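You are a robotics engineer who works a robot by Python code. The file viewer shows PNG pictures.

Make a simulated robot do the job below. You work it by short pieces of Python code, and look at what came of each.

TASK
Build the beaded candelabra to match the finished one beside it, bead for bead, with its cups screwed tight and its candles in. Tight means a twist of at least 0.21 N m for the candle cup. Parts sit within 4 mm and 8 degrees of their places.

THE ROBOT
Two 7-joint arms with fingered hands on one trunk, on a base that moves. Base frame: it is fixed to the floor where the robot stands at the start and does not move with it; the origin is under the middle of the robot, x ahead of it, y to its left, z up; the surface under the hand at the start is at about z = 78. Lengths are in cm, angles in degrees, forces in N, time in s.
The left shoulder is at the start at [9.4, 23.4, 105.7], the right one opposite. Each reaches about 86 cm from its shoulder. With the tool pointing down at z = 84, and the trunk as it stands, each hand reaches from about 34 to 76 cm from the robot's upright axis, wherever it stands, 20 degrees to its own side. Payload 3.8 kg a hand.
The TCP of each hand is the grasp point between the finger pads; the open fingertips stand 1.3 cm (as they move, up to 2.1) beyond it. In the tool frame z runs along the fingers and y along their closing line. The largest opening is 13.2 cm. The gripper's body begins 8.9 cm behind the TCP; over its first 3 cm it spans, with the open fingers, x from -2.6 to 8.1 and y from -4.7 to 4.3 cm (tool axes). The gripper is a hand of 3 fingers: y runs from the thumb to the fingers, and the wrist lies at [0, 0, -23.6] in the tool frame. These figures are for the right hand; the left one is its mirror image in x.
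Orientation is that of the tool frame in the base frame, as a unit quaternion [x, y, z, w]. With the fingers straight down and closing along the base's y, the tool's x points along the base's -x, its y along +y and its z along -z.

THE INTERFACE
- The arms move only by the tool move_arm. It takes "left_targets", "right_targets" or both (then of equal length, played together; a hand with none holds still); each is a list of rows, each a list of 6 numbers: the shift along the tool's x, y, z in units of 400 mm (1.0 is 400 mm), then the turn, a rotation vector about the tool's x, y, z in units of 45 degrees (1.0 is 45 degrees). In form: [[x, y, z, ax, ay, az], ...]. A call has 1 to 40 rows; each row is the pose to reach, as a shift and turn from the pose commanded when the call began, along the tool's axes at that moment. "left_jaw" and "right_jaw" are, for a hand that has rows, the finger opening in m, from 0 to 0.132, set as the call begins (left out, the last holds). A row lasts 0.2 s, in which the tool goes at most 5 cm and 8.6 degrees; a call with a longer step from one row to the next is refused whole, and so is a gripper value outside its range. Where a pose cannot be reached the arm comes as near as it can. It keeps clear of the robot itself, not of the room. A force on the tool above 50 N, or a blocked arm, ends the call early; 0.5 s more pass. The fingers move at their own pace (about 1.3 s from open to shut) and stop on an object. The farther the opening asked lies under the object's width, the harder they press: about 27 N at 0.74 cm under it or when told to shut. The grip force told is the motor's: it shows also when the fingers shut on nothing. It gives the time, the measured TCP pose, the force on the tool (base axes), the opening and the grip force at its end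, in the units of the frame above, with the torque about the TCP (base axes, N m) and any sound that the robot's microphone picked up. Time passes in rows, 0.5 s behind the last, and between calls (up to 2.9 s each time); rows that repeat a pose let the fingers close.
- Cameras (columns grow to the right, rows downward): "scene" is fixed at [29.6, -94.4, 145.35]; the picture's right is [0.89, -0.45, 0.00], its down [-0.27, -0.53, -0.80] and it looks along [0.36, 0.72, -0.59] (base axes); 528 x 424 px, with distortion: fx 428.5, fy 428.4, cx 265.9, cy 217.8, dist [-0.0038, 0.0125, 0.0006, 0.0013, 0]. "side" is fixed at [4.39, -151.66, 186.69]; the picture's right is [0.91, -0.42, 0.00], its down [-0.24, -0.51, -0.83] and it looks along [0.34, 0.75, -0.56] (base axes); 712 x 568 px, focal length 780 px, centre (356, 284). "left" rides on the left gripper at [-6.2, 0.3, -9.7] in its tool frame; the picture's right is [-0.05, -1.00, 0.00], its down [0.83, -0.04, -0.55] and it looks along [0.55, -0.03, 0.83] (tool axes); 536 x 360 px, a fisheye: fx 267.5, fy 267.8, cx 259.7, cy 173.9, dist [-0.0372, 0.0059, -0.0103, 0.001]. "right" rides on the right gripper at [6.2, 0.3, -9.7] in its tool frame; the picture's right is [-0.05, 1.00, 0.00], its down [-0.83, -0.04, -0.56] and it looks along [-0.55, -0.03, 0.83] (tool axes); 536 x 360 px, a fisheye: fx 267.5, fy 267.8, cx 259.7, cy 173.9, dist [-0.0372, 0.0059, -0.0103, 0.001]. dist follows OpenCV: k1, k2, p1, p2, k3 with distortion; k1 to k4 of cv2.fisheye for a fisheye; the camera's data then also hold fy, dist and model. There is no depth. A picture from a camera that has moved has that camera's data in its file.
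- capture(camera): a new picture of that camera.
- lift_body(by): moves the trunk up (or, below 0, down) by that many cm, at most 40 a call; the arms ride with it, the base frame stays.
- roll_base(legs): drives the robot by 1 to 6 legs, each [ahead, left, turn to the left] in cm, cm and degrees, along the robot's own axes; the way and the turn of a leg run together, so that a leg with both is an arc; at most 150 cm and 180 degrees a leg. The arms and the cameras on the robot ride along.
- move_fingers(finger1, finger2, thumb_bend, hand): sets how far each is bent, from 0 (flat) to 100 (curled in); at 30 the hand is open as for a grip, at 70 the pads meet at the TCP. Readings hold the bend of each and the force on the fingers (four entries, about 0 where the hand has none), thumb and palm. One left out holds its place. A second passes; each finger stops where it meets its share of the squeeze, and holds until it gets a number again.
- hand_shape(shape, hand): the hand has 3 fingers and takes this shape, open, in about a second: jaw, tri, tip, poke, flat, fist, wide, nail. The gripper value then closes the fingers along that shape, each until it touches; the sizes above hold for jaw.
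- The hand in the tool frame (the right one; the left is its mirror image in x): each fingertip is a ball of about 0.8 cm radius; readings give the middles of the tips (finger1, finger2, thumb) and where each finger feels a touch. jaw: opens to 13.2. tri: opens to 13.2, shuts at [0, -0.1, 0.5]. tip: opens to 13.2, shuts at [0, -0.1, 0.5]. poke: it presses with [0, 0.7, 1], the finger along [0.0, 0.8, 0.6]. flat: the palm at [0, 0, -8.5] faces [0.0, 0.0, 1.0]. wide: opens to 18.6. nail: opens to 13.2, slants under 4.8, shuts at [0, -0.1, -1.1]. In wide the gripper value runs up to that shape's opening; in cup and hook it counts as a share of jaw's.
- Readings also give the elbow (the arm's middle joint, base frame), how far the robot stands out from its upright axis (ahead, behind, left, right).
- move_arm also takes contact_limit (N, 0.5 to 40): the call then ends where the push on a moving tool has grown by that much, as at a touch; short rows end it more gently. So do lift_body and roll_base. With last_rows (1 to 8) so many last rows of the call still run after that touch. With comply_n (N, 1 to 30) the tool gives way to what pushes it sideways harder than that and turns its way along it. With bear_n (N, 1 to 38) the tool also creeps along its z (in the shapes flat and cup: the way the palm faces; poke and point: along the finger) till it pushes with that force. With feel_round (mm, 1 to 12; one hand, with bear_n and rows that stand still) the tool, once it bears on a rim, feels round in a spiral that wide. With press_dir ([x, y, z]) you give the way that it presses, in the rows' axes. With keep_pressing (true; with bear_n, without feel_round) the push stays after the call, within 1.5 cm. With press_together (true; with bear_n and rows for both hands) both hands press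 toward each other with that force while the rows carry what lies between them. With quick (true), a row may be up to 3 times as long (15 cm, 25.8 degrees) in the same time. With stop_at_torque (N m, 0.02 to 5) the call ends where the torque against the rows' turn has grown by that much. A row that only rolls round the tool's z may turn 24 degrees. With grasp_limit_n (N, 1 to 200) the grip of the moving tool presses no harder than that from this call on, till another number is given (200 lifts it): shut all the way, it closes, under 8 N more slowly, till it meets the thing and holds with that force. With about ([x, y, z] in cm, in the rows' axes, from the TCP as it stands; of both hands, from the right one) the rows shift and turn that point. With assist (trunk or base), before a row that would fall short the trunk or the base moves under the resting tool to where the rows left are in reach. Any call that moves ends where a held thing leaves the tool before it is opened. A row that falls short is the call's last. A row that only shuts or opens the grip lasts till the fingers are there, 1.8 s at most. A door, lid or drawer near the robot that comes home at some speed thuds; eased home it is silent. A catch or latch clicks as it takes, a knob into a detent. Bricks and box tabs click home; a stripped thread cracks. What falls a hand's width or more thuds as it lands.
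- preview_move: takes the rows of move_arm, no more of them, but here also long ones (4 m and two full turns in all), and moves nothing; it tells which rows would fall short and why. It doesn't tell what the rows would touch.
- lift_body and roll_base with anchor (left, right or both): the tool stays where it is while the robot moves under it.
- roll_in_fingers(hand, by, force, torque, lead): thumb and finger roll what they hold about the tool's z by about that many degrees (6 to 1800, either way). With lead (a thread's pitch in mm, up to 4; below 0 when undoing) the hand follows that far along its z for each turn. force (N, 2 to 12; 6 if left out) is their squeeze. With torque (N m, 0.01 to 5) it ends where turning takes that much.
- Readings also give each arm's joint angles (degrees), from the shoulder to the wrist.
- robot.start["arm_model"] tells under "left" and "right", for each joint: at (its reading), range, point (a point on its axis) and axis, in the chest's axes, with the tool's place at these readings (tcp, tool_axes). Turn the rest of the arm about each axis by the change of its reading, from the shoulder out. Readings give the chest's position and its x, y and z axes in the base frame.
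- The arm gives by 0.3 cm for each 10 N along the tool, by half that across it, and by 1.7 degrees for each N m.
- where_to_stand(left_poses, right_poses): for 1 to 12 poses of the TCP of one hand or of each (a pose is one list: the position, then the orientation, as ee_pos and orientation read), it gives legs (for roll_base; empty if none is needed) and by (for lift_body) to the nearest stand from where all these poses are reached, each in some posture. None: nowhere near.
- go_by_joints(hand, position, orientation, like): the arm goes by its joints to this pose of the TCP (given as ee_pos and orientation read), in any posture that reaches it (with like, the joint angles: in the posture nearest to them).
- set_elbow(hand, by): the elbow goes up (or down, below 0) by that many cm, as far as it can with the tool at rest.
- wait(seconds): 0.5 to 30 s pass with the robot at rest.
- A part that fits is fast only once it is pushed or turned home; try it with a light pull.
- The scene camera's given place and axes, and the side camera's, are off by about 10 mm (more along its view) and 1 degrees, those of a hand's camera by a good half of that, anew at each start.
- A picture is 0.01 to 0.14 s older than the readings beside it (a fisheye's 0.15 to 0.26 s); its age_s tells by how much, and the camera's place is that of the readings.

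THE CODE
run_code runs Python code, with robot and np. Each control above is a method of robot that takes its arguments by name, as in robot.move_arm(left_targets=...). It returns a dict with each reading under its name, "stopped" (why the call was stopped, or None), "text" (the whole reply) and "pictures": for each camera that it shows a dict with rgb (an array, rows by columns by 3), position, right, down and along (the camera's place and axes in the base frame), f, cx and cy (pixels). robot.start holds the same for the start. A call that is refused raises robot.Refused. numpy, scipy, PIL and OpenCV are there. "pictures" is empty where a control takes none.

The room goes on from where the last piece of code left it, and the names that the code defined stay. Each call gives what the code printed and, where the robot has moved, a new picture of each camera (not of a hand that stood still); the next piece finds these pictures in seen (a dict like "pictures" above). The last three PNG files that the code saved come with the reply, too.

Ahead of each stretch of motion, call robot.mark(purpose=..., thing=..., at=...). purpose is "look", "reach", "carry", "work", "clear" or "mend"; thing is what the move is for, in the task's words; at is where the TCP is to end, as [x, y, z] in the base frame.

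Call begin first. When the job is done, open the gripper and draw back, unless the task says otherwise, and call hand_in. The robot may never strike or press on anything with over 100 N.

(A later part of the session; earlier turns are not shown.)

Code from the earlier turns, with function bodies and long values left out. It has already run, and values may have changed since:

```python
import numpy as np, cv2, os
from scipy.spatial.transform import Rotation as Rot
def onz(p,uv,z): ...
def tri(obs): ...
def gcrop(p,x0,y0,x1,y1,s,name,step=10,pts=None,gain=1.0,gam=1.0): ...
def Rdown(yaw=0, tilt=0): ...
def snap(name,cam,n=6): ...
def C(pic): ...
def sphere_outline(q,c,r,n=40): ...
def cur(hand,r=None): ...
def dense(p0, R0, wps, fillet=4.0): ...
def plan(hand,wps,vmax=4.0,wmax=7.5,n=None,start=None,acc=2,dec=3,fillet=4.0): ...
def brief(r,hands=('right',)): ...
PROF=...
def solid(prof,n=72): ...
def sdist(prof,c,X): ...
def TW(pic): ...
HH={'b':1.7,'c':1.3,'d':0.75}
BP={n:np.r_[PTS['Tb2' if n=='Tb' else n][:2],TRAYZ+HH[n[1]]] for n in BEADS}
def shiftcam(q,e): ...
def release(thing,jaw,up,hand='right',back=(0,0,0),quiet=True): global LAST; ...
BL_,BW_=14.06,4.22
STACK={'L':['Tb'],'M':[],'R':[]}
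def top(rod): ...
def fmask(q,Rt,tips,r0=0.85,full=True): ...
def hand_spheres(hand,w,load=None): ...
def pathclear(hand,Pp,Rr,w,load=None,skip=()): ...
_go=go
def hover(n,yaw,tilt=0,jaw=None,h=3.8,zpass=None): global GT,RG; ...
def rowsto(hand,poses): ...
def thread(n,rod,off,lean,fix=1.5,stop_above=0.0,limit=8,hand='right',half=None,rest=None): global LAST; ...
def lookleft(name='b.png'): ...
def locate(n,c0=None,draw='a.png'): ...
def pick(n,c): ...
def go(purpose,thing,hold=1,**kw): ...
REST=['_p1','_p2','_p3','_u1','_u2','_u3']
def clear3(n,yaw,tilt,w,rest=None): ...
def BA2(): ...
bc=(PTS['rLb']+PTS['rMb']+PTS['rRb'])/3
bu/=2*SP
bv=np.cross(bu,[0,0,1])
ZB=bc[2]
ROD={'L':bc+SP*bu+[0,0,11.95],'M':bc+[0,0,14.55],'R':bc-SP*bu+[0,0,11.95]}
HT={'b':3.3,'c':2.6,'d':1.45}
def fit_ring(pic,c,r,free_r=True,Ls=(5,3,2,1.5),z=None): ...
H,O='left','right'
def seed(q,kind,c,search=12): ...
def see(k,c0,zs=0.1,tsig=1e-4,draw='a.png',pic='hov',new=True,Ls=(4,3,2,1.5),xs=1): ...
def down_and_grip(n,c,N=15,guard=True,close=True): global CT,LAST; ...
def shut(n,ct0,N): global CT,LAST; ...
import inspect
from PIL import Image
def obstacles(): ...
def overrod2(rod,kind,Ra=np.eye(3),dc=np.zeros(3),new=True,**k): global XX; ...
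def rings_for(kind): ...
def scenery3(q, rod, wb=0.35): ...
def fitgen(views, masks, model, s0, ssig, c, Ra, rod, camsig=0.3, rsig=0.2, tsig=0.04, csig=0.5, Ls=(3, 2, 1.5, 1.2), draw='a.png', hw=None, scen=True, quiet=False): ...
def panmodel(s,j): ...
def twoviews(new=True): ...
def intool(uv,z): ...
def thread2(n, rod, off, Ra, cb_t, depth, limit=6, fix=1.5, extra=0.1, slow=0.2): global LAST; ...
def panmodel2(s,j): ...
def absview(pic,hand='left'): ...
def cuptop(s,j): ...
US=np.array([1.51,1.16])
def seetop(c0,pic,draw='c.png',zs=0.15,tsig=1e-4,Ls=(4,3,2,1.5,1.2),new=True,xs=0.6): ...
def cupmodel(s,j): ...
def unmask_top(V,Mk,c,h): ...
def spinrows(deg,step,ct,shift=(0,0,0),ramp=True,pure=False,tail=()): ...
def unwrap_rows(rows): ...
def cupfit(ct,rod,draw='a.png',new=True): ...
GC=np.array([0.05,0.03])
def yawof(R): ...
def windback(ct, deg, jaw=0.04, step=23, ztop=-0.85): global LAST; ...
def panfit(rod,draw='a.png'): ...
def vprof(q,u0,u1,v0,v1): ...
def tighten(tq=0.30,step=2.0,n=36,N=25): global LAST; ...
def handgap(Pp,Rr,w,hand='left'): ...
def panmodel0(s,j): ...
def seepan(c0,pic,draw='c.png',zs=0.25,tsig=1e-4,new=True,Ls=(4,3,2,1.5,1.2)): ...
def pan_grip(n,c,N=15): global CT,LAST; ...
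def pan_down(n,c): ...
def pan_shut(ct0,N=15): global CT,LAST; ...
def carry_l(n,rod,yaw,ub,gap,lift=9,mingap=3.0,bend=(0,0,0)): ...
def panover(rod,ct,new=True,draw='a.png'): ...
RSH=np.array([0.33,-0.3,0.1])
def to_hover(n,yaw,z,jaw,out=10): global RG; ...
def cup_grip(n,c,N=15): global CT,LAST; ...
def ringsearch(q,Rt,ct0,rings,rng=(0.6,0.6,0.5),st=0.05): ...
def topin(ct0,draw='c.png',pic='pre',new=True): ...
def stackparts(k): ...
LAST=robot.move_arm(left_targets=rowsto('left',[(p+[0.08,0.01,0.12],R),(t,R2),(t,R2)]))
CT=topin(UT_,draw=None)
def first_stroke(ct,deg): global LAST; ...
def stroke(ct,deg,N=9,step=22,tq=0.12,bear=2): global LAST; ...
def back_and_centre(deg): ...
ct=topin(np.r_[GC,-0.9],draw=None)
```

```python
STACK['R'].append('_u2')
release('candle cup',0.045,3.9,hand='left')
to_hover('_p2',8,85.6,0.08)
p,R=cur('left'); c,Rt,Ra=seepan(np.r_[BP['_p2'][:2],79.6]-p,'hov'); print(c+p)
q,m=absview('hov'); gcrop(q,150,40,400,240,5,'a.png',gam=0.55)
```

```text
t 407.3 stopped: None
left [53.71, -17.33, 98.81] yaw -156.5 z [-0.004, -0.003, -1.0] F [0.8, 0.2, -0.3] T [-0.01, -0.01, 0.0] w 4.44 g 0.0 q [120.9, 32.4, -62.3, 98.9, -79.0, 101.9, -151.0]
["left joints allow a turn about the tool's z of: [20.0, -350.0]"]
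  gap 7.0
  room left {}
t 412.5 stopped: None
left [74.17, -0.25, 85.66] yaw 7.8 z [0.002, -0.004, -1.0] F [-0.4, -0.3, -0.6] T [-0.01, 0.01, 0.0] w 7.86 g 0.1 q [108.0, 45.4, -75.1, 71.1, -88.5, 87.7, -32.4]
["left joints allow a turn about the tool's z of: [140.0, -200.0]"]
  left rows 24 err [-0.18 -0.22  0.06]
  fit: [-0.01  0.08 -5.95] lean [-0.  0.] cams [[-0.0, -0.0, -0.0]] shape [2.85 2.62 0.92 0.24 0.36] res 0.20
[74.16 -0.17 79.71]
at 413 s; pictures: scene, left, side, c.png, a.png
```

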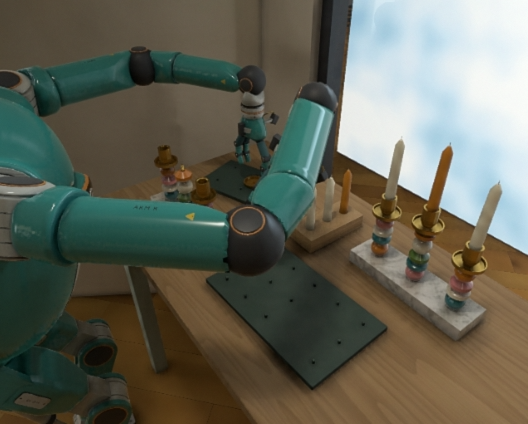

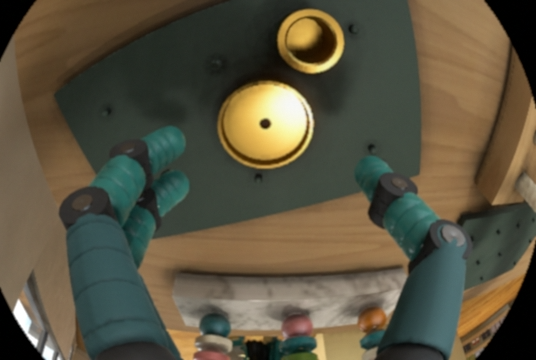

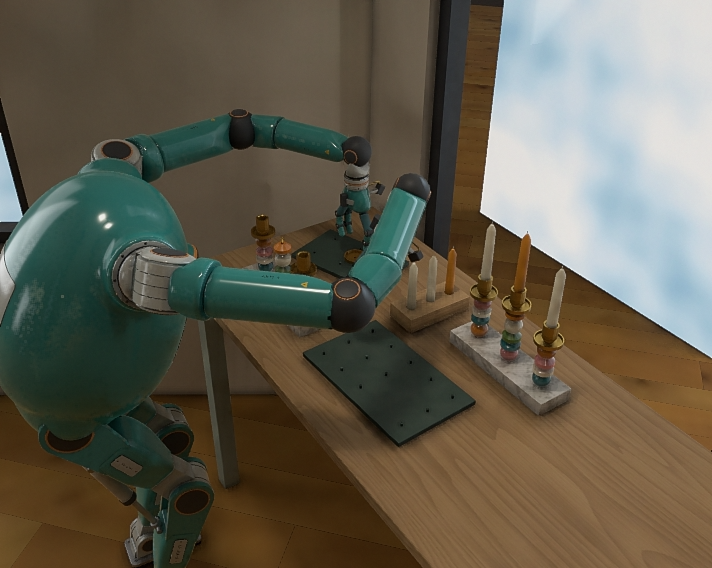

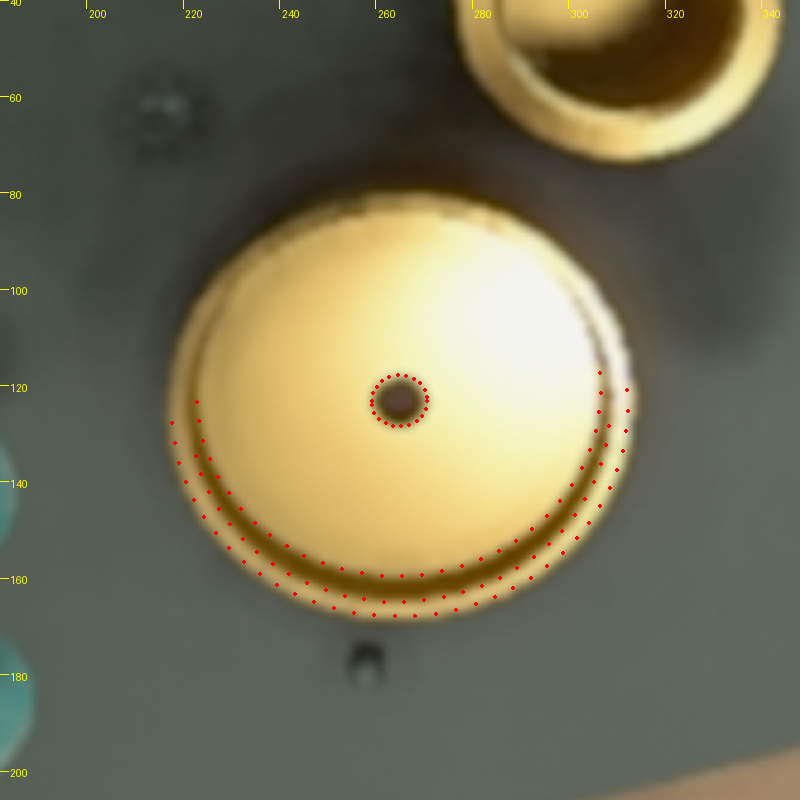

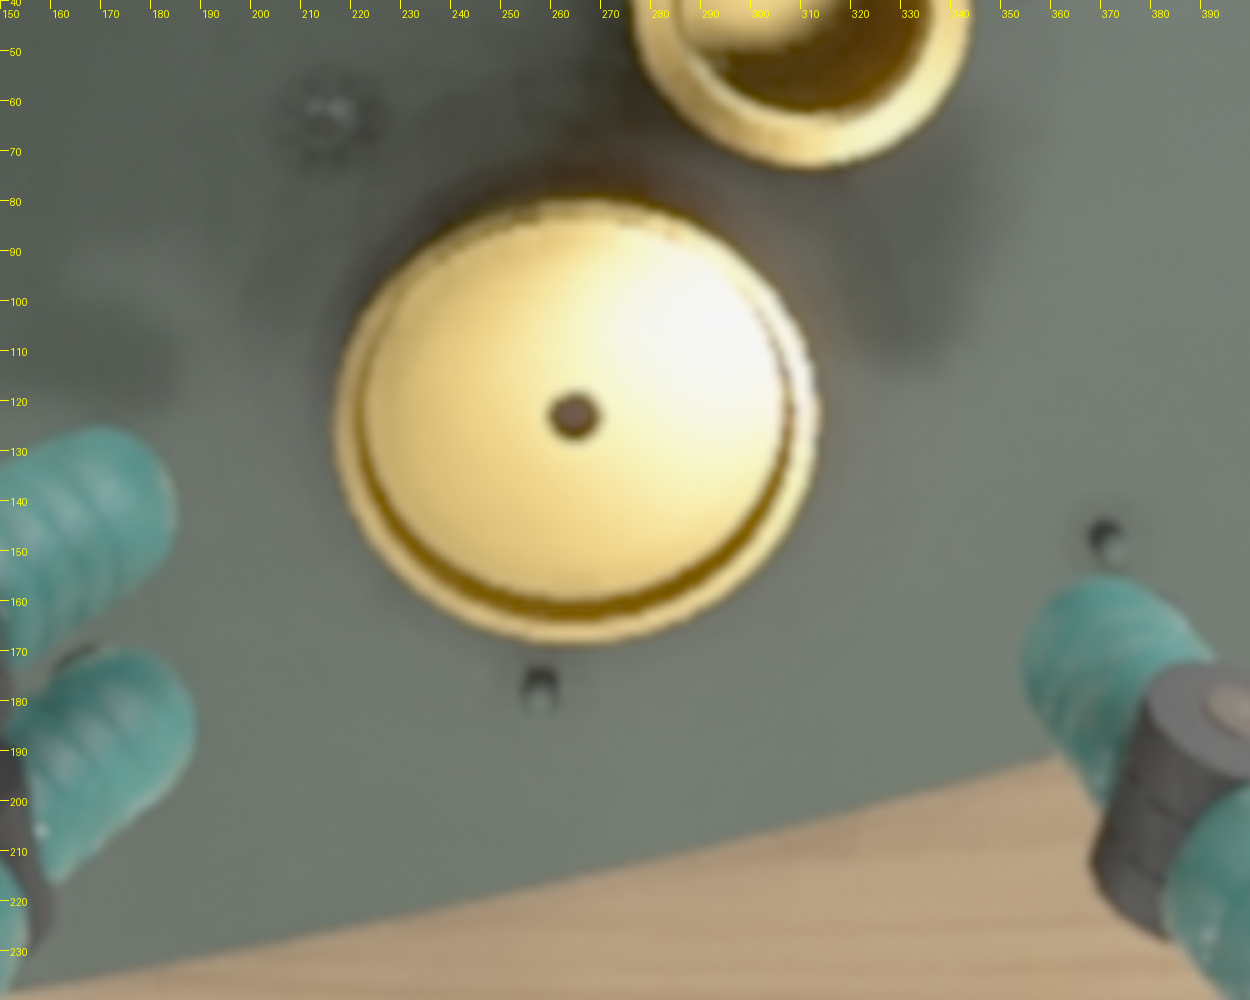

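```python
q,m=absview('hov'); c3,_,_,_=fitgen([q],[m*0],cuptop,US,[1e-4,1e-4],onz(q,np.array([310.5,40.5]),83.45)[0],np.eye(3),None,camsig=1e-4,tsig=1e-4,csig=np.array([0.5,0.5,0.2]),Ls=(4,3,2,1.5),draw=None,scen=False)
BP['_u3'][:2]=c3[:2]; PT=np.array([0.03,0.12,1.15])
ct0=pan_down('_p2',c)
if np.all(np.abs(ct0-PT)<[0.35,0.4,0.22]):
    pan_shut(ct0)
    if LAST['left_finger forces'][4]>9 and 4.6<LAST['left_width']<5.3:
        REST.remove('_p2'); carry_l('_p2','M',98,CT,1.3,lift=11)
        off,Ra,CB=panover('M',CT)
```

```text
fit: [79.94 -1.01 83.41] lean [0. 0.] cams [[0.0, 0.0, 0.0]] shape [1.51 1.16] res 0.13
  room left {}
t 415.1 stopped: None
left [74.23, -0.09, 81.08] yaw 8.4 z [-0.004, 0.004, -1.0] F [-0.1, 0.1, -0.7] T [-0.04, 0.0, -0.01] w 7.86 g 0.1 q [104.3, 43.4, -76.5, 69.2, -90.7, 84.0, -32.7]
["left joints allow a turn about the tool's z of: [140.0, -200.0]"]
  left rows 11 err [0.02 0.2  0.22]
  fit: [-0.03  0.07 -1.32] lean [-0. -0.] cams [[0.0, 0.0, 0.0]] shape [2.85 2.62 0.92 0.24 0.36] res 0.18
  before closing [0.01 0.07 1.32]
t 417.0 stopped: None
left [74.24, -0.1, 81.1] yaw 8.4 z [-0.004, 0.002, -1.0] F [-0.5, 0.2, -0.6] T [-0.01, 0.01, -0.02] w 4.94 g 14.9 q [104.3, 43.4, -76.5, 69.3, -90.7, 84.0, -32.7]
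["left joints allow a turn about the tool's z of: [140.0, -200.0]"]
  tips [[-1.16, 3.26, 0.5], [1.19, 3.22, 0.56], [-0.03, -3.34, 0.42]] ff [6.7, 7.5, 0.0, 0.0, 13.3, 0.0]
  fit: [-0.12 -0.08 -1.38] lean [-1.06 -0.31] cams [[0.0, 0.0, 0.0]] shape [2.85 2.62 0.92 0.24 0.36] res 0.18
  held [ 0.12 -0.06  1.38] [[-0.84, 2.75, 0.44], [0.87, 2.81, 0.48], [0.01, -2.64, 0.51]]
  gap to other hand 16.0
  room left {'_u3': (1.6, 1), 'rodM': (2.2, 17)}
t 421.0 stopped: stopped in row 18 (left hand): the held thing left the tool; the commanded pose is now the measured one
left [52.4, -7.67, 99.41] yaw 96.3 z [0.004, 0.002, -1.0] F [-0.5, 0.1, -0.4] T [-0.03, -0.01, -0.01] w 1.85 g 0.0 q [126.1, 52.9, -72.4, 114.8, -69.9, 91.9, 97.7]
["left joints allow a turn about the tool's z of: [270.0, -80.0]", 'heard: thud', 'stopped in row 18 (left hand): the held thing left the tool; the commanded pose is now the measured one']
  left rows 18 err [0.27 0.42 0.98]
   [[-1.26, 1.79, 0.48], [1.22, 1.79, 0.52], [-0.01, -1.69, 0.44]] [0.0, 0.1, 0.0, 0.1, 0.1, 0.0]
  fit: [0.18 0.6  2.81] lean [-0.29  2.43] cams [[0.06, -0.09, 0.24], [0.04, 0.01, 0.06]] shape [2.85 2.62 0.92 0.24 0.36] res 0.17
  in tool [-0.17  0.06  1.09]
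at 421 s; pictures: scene, left, side, c.png, b.png, a.png
```

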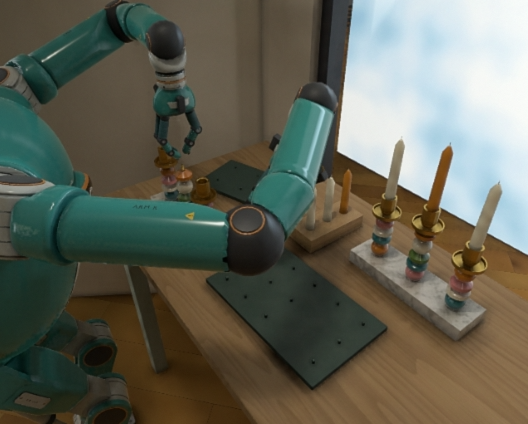

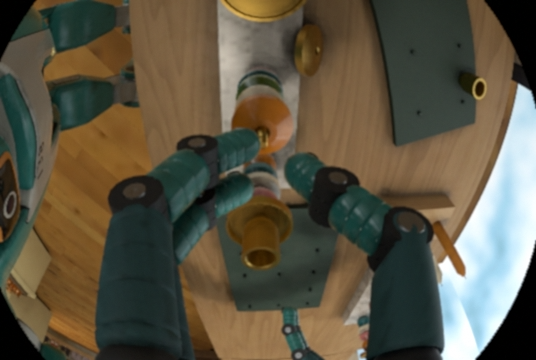

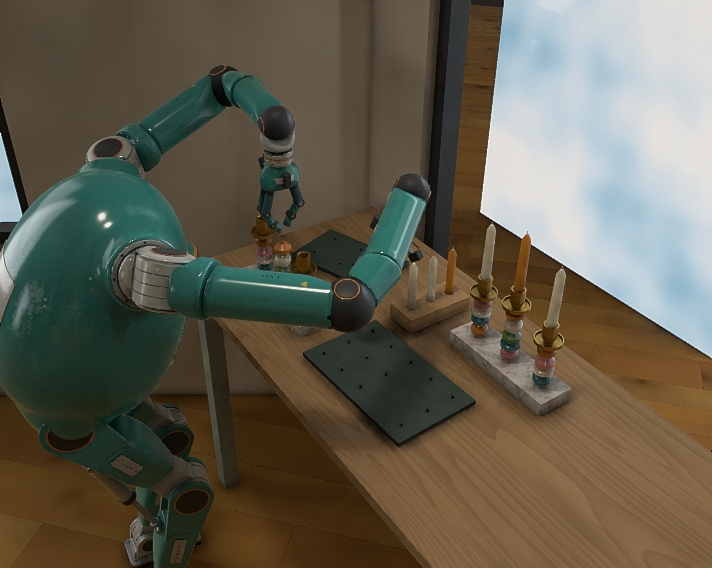

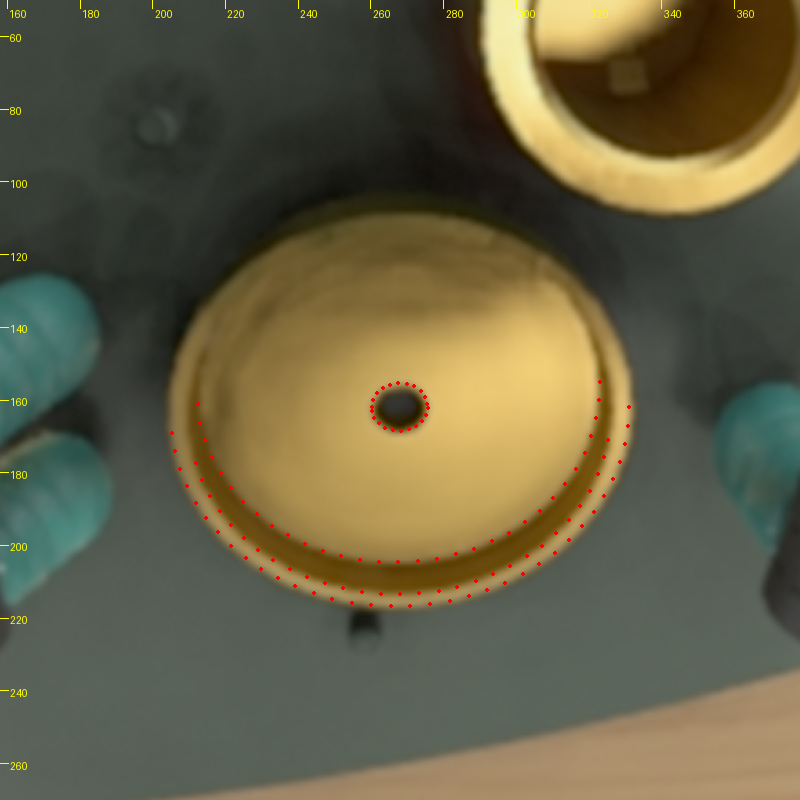

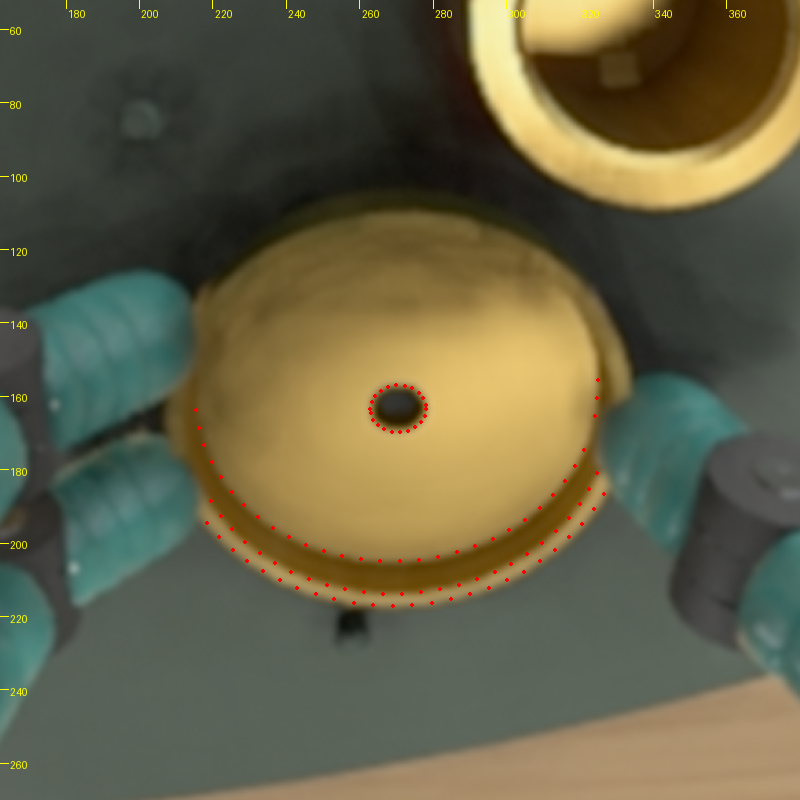

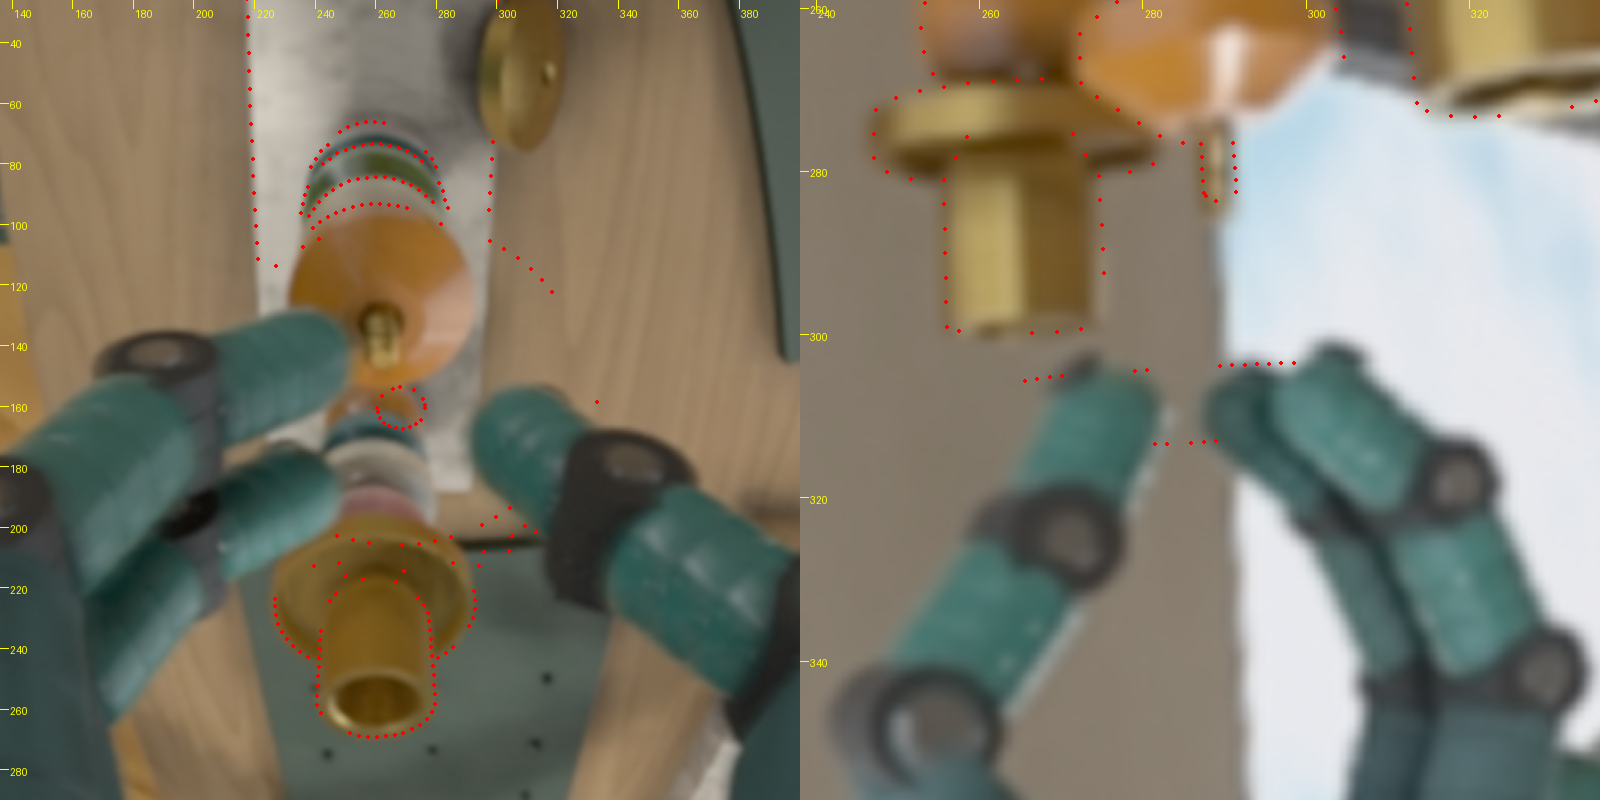

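```python
snap('d1','left'); snap('d2','right'); snap('d3','scene'); snap('d4','side')
gcrop(C('d1'),260,0,370,110,9,'a.png',gam=0.7)
gcrop(C('d2'),160,90,310,250,6,'b.png',gam=0.7)
ims=[np.array(gcrop(C('d3'),150,150,240,220,8,None,gam=0.7)),np.array(gcrop(C('d4'),240,230,330,300,8,None,gam=0.7))]
Image.fromarray(np.hstack(ims)).save('c.png')
print(bc,bu,bv,BL_,BW_)
```

```text
[52.21 -8.2  81.2 ] [-0.15  0.99  0.  ] [ 0.99  0.15 -0.  ] 14.06 4.22
at 421 s; pictures: a.png, b.png, c.png
```

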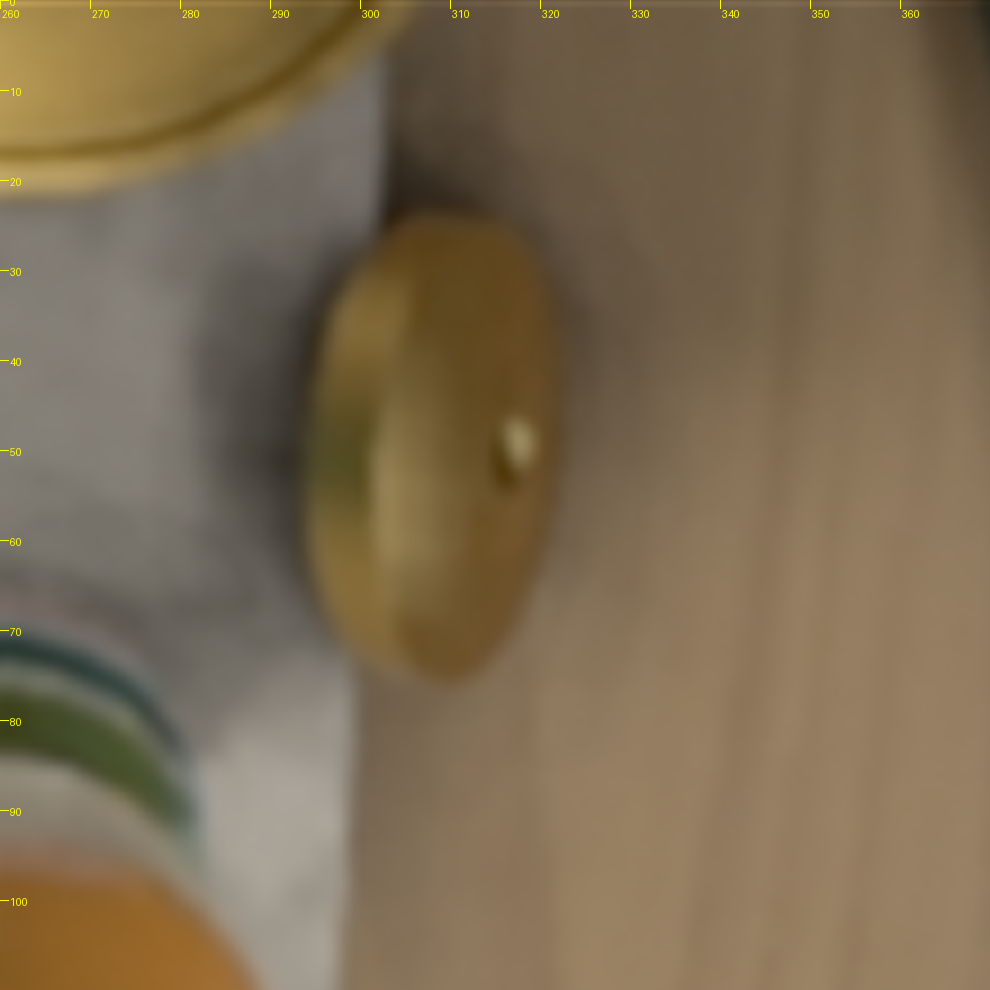

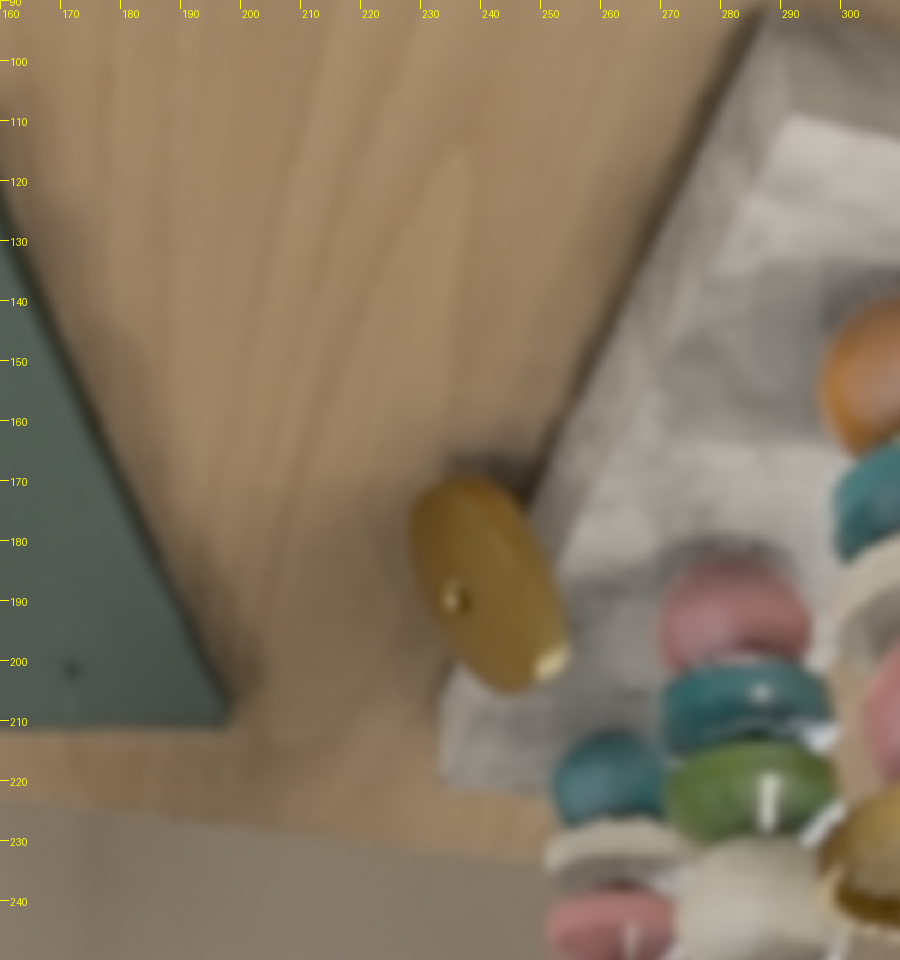

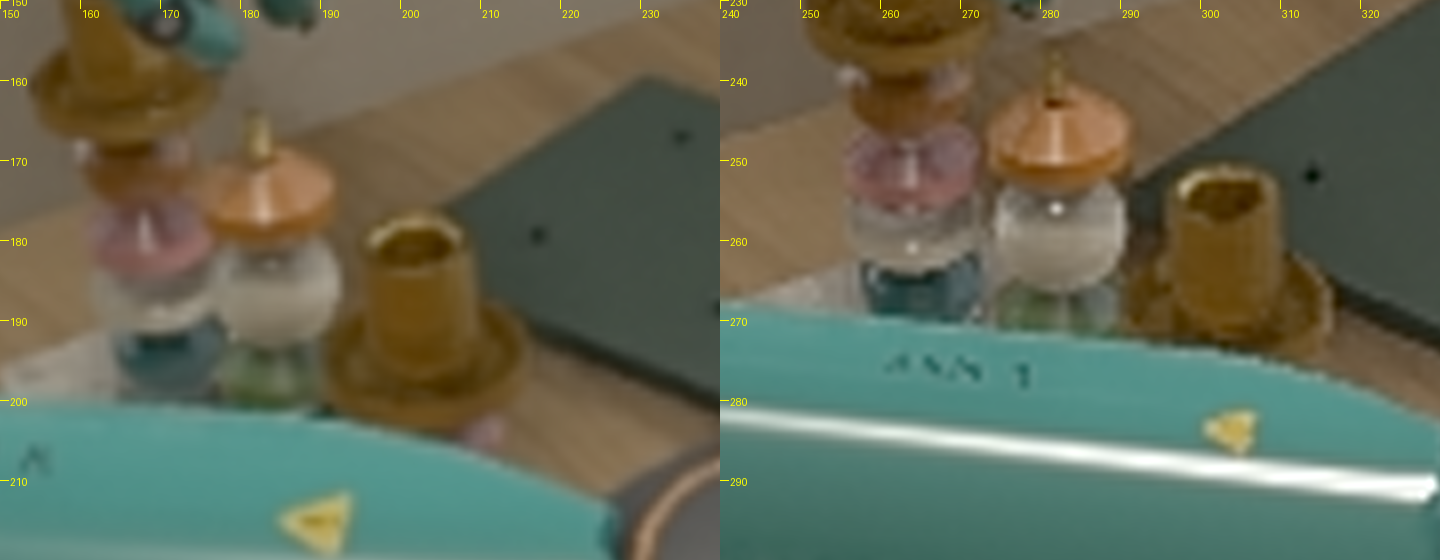

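```python
qa,ma=absview('d1'); qb=C('d2'); qb['position']=qb['position']+RSH; q2,R2=TW('d2'); mb=fmask(q2,R2,LAST['right_fingertips'],0.95)
hole=tri([(qa,np.array([316.3,51.])),(qb,np.array([236.3,190.]))]); print(hole)
hole=np.array(hole[0] if isinstance(hole,tuple) else hole,float).ravel()[:3]
def leanmodel(s,j):
    d,=s; prof=np.array([(0.8,-d),(2.85,0),(2.85,0.92)])
    return prof,([(2.85,0,1,50,0.5)] if j==0 else []),1.0
best=[]
for lean in (15,25,35):
    ax=-bv*np.cos(np.radians(lean))-np.array([0,0,1.])*np.sin(np.radians(lean))
    Ra=np.c_[bu,np.cross(ax,bu),ax]
    c0=hole+0.35*ax
    cb,Rb,x,s=fitgen([qa,qb],[ma,mb],leanmodel,[0.35],[0.15],c0,Ra,'M',tsig=0.2,Ls=(4,3,2,1.5,1.2),draw='a.png' if lean==25 else None,hw=1.6,camsig=0.2)
    a=Rb[:,2]; print(lean,'centre (bv,bu,z)',(cb-bc)@bv,(cb-bc)@bu,cb[2],'axis',a@bv,a@bu,a[2],'lean',np.degrees(np.arcsin(-a[2]))); best.append((cb,Rb,x,s))
    X=solid(np.array([(2.85,0),(2.85,0.92)]))@Rb.T+cb; print('   lowest',X[X[:,2].argmin()],'highest',X[X[:,2].argmax()])
```

```text
[57.61 -3.66 80.87]
  fit: [  5.54   4.41 -14.97] lean [-51.59  -4.67] cams [[0.1, -0.08, 0.24], [0.03, -0.01, 0.07]] shape [0.35] res 0.20
15 centre (bv,bu,z) 6.15419158917419 3.50621623382749 80.78585598455982 axis -0.9022311436923414 0.05812948452199785 -0.4273171262432812 lean 25.29741833136732
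   lowest [58.13 -3.72 77.82] highest [56.54 -3.93 83.36]
  fit: [  5.19   4.39 -15.07] lean [-46.78  -7.7 ] cams [[0.07, -0.09, 0.29], [0.03, 0.01, 0.03]] shape [0.35] res 0.17
25 centre (bv,bu,z) 5.800447048338802 3.5429555816896325 80.68455333382936 axis -0.8274376808771275 -0.006999898252833081 -0.5615139229699748 lean 34.16056039138281
   lowest [58.23 -3.72 77.81] highest [55.81 -4.02 83.04]
  fit: [  5.19   4.4  -15.07] lean [-46.78  -7.7 ] cams [[0.07, -0.09, 0.29], [0.02, 0.01, 0.03]] shape [0.35] res 0.17
35 centre (bv,bu,z) 5.801656286614197 3.5439184878311103 80.68404257958288 axis -0.8273814232172352 -0.006946158428938349 -0.5615974816522081 lean 34.16634638915112
   lowest [58.23 -3.71 77.81] highest [55.81 -4.02 83.04]
at 421 s; pictures: a.png
```

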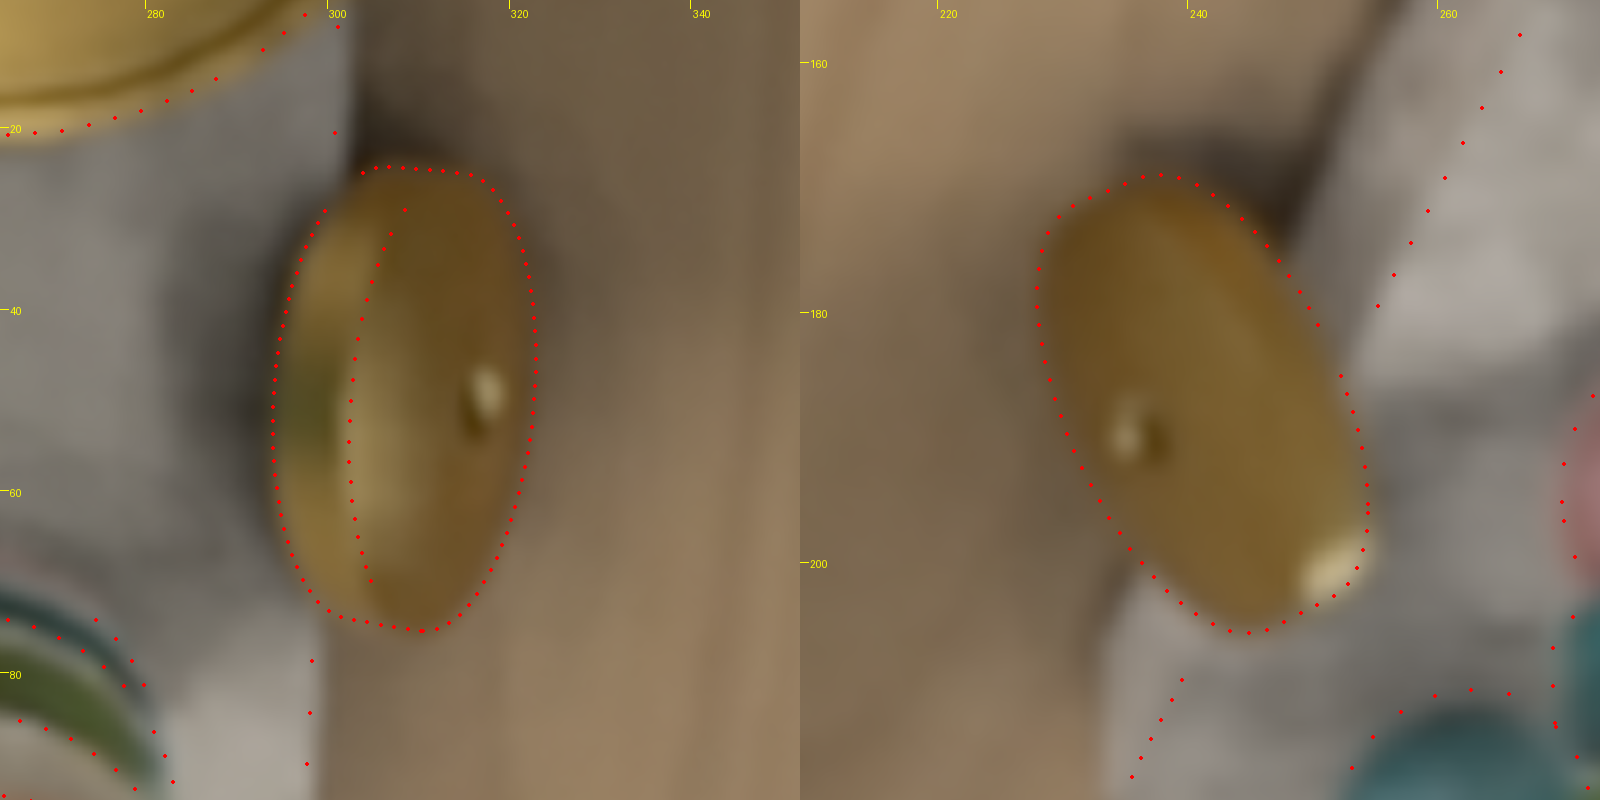

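```python
PL=best[1]
def vuz(X): X=np.atleast_2d(X); return np.c_[(X-bc)@bv,(X-bc)@bu,X[:,2]].round(2)
qa2=shiftcam(qa,PL[2][5:11]); qb2=shiftcam(qb,PL[2][11:17])
gcrop(qa2,350,0,510,160,6,'a.png',gam=0.6)
for uv in [(375,10),(383,50),(389,90),(393,143)]: print('left view',uv,[vuz(onz(qa2,np.array(uv,float),z)[0])[0].tolist() for z in (78.0,79.2)])
for uv in [(161,125),(180,170),(197,208)]: print('right view',uv,[vuz(onz(qb2,np.array(uv,float),z)[0])[0].tolist() for z in (78.0,79.2)])
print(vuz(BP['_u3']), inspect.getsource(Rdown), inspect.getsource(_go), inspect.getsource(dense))
```

```text
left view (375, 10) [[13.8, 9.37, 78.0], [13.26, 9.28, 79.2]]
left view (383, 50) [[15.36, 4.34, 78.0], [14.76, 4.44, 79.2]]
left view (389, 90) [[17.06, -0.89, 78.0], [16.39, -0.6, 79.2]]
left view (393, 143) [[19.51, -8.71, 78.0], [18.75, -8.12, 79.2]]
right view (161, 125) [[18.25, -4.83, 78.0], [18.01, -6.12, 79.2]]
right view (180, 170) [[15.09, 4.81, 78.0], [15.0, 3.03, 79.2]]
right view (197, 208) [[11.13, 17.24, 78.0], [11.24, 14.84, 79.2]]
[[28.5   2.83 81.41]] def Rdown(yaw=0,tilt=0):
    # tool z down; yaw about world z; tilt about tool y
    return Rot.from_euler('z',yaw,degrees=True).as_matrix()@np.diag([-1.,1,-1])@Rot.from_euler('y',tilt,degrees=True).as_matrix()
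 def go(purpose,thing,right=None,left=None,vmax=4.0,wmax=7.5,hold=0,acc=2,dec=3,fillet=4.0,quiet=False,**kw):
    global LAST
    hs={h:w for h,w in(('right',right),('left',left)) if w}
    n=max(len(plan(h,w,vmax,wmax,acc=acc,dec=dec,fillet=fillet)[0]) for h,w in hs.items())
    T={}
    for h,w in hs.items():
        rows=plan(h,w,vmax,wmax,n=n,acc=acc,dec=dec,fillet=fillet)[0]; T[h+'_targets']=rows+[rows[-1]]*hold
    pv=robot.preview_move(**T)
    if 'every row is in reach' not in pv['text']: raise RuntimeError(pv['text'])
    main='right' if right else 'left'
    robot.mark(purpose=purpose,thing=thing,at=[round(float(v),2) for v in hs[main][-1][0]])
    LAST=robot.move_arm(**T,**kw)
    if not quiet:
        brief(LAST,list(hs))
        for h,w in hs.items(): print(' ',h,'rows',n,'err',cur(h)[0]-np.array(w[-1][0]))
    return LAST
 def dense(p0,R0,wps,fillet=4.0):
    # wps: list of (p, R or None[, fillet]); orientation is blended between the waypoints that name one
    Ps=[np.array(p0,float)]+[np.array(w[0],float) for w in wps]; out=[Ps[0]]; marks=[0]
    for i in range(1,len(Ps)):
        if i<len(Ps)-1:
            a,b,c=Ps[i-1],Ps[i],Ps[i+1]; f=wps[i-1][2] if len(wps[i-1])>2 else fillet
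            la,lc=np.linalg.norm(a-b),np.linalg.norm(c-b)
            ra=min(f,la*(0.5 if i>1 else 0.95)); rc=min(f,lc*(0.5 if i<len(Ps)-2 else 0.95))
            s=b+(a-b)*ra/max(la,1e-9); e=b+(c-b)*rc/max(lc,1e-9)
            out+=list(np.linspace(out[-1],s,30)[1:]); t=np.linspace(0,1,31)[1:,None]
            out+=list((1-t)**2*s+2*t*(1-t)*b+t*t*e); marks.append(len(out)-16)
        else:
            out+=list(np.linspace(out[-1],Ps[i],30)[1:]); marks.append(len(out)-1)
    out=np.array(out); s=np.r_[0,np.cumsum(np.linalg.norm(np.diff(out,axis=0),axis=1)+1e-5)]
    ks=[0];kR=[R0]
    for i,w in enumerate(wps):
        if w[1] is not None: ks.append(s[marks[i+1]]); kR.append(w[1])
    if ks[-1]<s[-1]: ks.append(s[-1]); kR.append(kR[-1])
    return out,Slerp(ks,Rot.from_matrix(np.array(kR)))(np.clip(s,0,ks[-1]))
at 421 s; pictures: a.png
```

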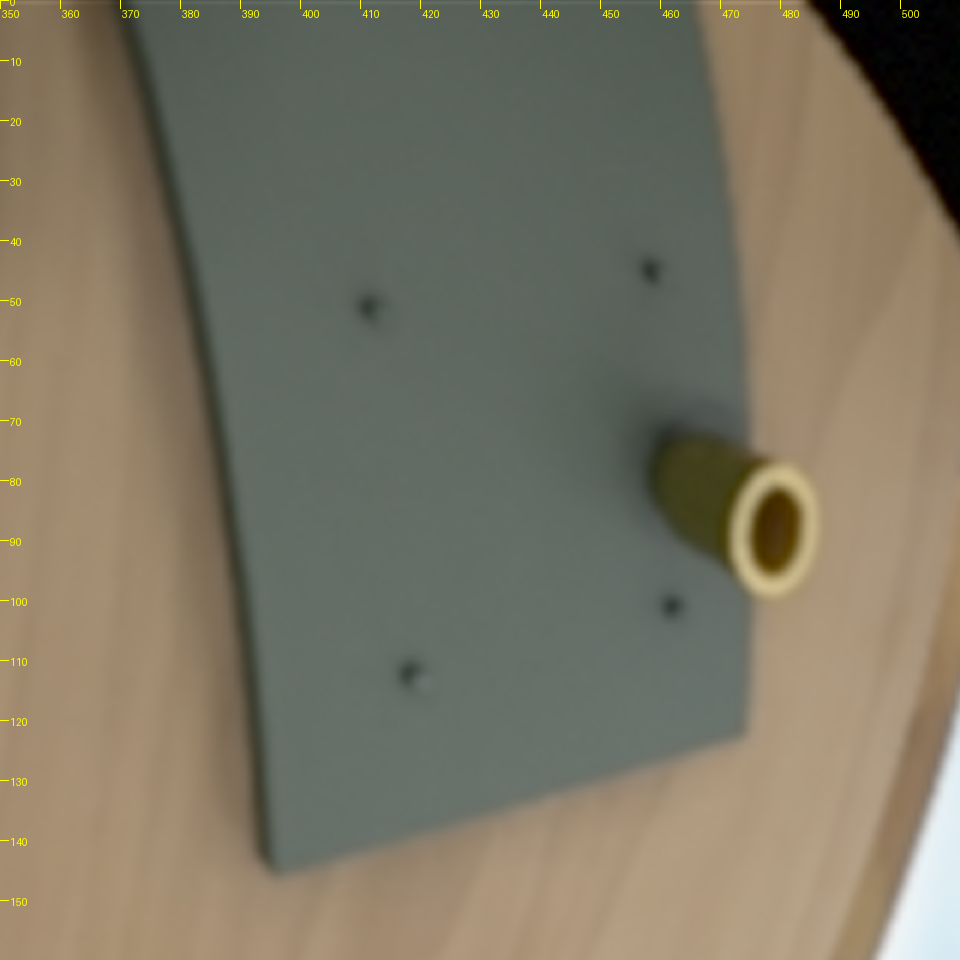

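```python
TABZ=77.85
def solids():
    out=[]
    for k in 'LMR':
        z=ZB
        for n in STACK[k]:
            kd=n[1]
            if kd in 'bcd': out.append((k+n,PROF[kd],np.r_[ROD[k][:2],z+HT[kd]/2]))
            elif kd in 'pu': out.append((k+n,PROF[kd],np.r_[ROD[k][:2],z+HH[kd]+0.27]))
            z+=HT.get(kd,0)
        out.append(('rod'+k,np.array([(0.28,-12),(0.28,0.15)]),ROD[k]))
    for n in REST: out.append((n,PROF[n[1]],BP[n]))
    return out
def fine_spheres(hand,w):
    Y=w/2+0.8; out=[]
    for x,sg in[(1.2,1),(-1.2,1),(0,-1)]:
        J=np.array([(x,sg*Y,0.48,0.8),(x,sg*(Y*0.85+1.9),-1.2,0.9),(x,sg*(Y*0.45+4.2),-4.5,1.05),(x,sg*3.4,-8.3,1.15)])
        for a,b in zip(J[:-1],J[1:]): out+=list(np.linspace(a,b,7)[:-1])
    S=hand_spheres(hand,w); return np.vstack([out,S[27:]])
def room(Pp,Rr,w,hand='left',lim=1.5):
    best={}; ws=np.broadcast_to(w,(len(Pp),))
    for i,(p,R,w) in enumerate(zip(Pp,Rr,ws)):
        S=fine_spheres(hand,w); X=p+S[:,:3]@R.T; D={k:sdist(pr,c,X) for k,pr,c in solids()}
        v=(X-bc)@bv; u=(X-bc)@bu
        D['marble']=np.linalg.norm(np.maximum(np.c_[np.abs(v)-BW_,np.abs(u)-BL_,X[:,2]-ZB],0),axis=1)
        D['tray']=np.linalg.norm(np.maximum(np.c_[(16.1-0.31*u-v)*0.955,X[:,2]-79.3],0),axis=1); D['table']=X[:,2]-TABZ
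        for k,d in D.items():
            m=float((d-S[:,3]).min())
            if m<best.get(k,(lim,))[0]: best[k]=(round(m,2),i)
    return best
def Rp(th,yaw=-81.2): return Rot.from_rotvec(np.radians(th)*bu).as_matrix()@Rdown(yaw)
def W(v,u,z): return np.r_[(bc+v*bv+u*bu)[:2],z]
def by_thumb(v,z,th,w,u=3.65): R=Rp(th); return W(v,u,z)-R@[0,-(w/2+0.8),0.45],R
def by_fing(v,z,th,w,u=3.65): R=Rp(th); return W(v,u,z)-R@[0,(w/2+0.8),0.5],R
PH,RH=by_thumb(3.0,85.6,20,4.4)
p,R0=cur('left')
wps=[(W(9,2.5,99.5),Rp(6,10),4.0),(W(10.5,3.65,92),Rp(17,-70),4.0),(PH,RH)]
rows,Pp,Rr=plan('left',wps,4.0,8.2); print(len(rows),room(Pp,Rr,4.4),handgap(Pp,Rr,4.4),robot.preview_move(left_targets=rows)['text'][:200])
seq=[by_thumb(*a,20,4.4) for a in [(3.0,85.6),(2.4,84.3),(2.2,83.2),(2.2,82.25),(4.2,82.25),(5.6,82.05)]]
print(room(*zip(*seq),4.4))
seq=[by_fing(*a,1.6) for a in [(10.0,80.7,20),(11.0,80.5,24),(12.0,80.3,27),(13.0,80.6,27),(13.6,82,25)]]
print(room(*zip(*seq),1.6))
```

```text
25 {'MGc': (1.31, 24), 'MWb': (1.4, 24)} 13.1 every row is in reach
left fingertips at the last pose, as now bent (base frame): [[58.7, -4.8, 84.2], [58.5, -2.4, 84.1], [56.5, -3.9, 85.1]]
{'MGc': (0.85, 3), 'MWb': (1.11, 1), 'MTd': (0.87, 3), 'marble': (0.22, 4), 'MPb1': (1.33, 3), 'tray': (1.32, 5), 'table': (1.32, 5)}
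{'tray': (0.89, 2)}
at 421 s; pictures: scene, side
```

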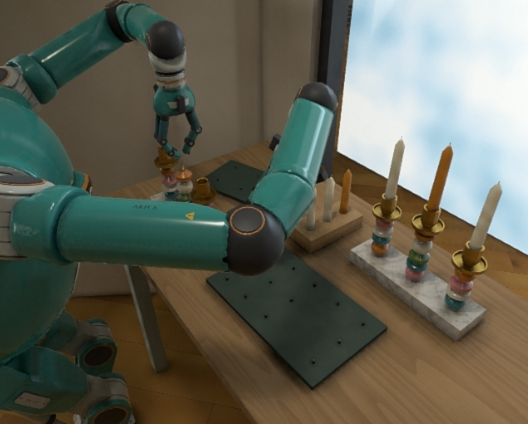

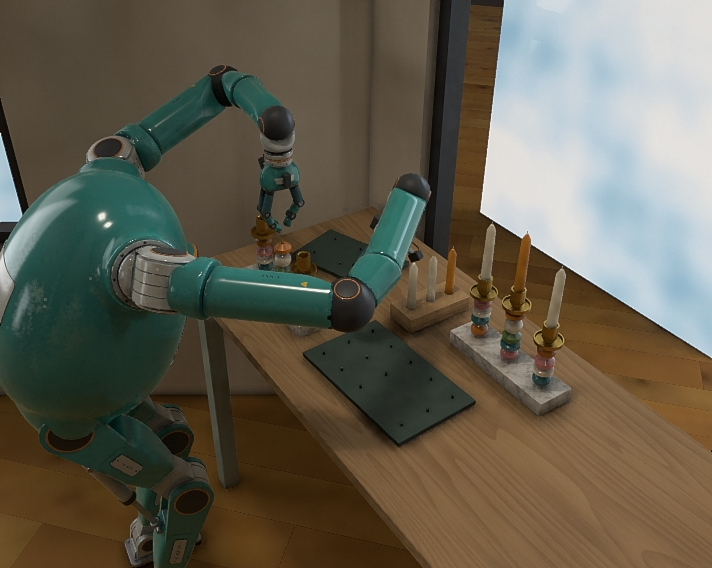

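```python
go('mend','drip pan',left=wps,left_jaw=0.044,wmax=8.2)
print(LAST['left_fingertips'])
def leanfit(draw='a.png',c0=None,Ra=None):
    V,Mk,p,Rt=twoviews(True)
    cb,Rb,x,s=fitgen(V,Mk,leanmodel,[0.35],[0.1],PL[0] if c0 is None else c0,PL[1] if Ra is None else Ra,'M',tsig=0.1,Ls=(5,4,3,2,1.5,1.2),draw=draw,hw=1.7,camsig=0.25)
    a=Rb[:,2]; print('pan',vuz(cb),'axis',a@bv,a@bu,a[2],'lean',np.degrees(np.arcsin(-a[2])))
    tips=np.array(LAST['left_fingertips'])@Rt.T+p+x[5:8]; print('tips',vuz(tips))
    return cb,Rb,x,tips,V
cb,Rb,x,tips,V=leanfit()
q=shiftcam(V[0],x[5:11]); o=shiftcam(V[1],x[11:17])
ims=[np.array(gcrop(k,*b,None,gam=0.7,pts=np.vstack([sphere_outline(k,t,0.8) for t in tips])).resize((800,800))) for k,b in [(q,(170,70,370,270,4)),(o,(190,150,290,250,8))]]
Image.fromarray(np.hstack(ims)).save('b.png')
```

```text
t 427.1 stopped: None
left [57.67, -3.84, 84.83] yaw -81.1 z [-0.339, -0.06, -0.939] F [-0.1, 0.0, -0.8] T [-0.02, 0.03, -0.02] w 4.31 g 0.0 q [97.6, 48.5, -65.3, 94.7, -76.8, 96.7, -102.4]
["left joints allow a turn about the tool's z of: [70.0, -280.0]"]
  left rows 25 err [ 0.12 -0.16 -0.17]
[[-1.15, 3.04, 0.53], [1.28, 3.03, 0.49], [0.0, -3.07, 0.39]]
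  fit: [  5.27   4.28 -14.83] lean [-47.02  -8.1 ] cams [[0.22, 0.02, 0.19], [0.05, 0.0, 0.03]] shape [0.35] res 0.19
pan [[ 5.87  3.41 80.93]] axis -0.8325604331449998 -0.013169139126688517 -0.5537776620053139 lean 33.62656438475807
tips [[ 8.96  2.3  83.49]
 [ 8.96  4.73 83.51]
 [ 3.27  3.45 85.7 ]]
at 427 s; pictures: scene, left, side, a.png, b.png
```

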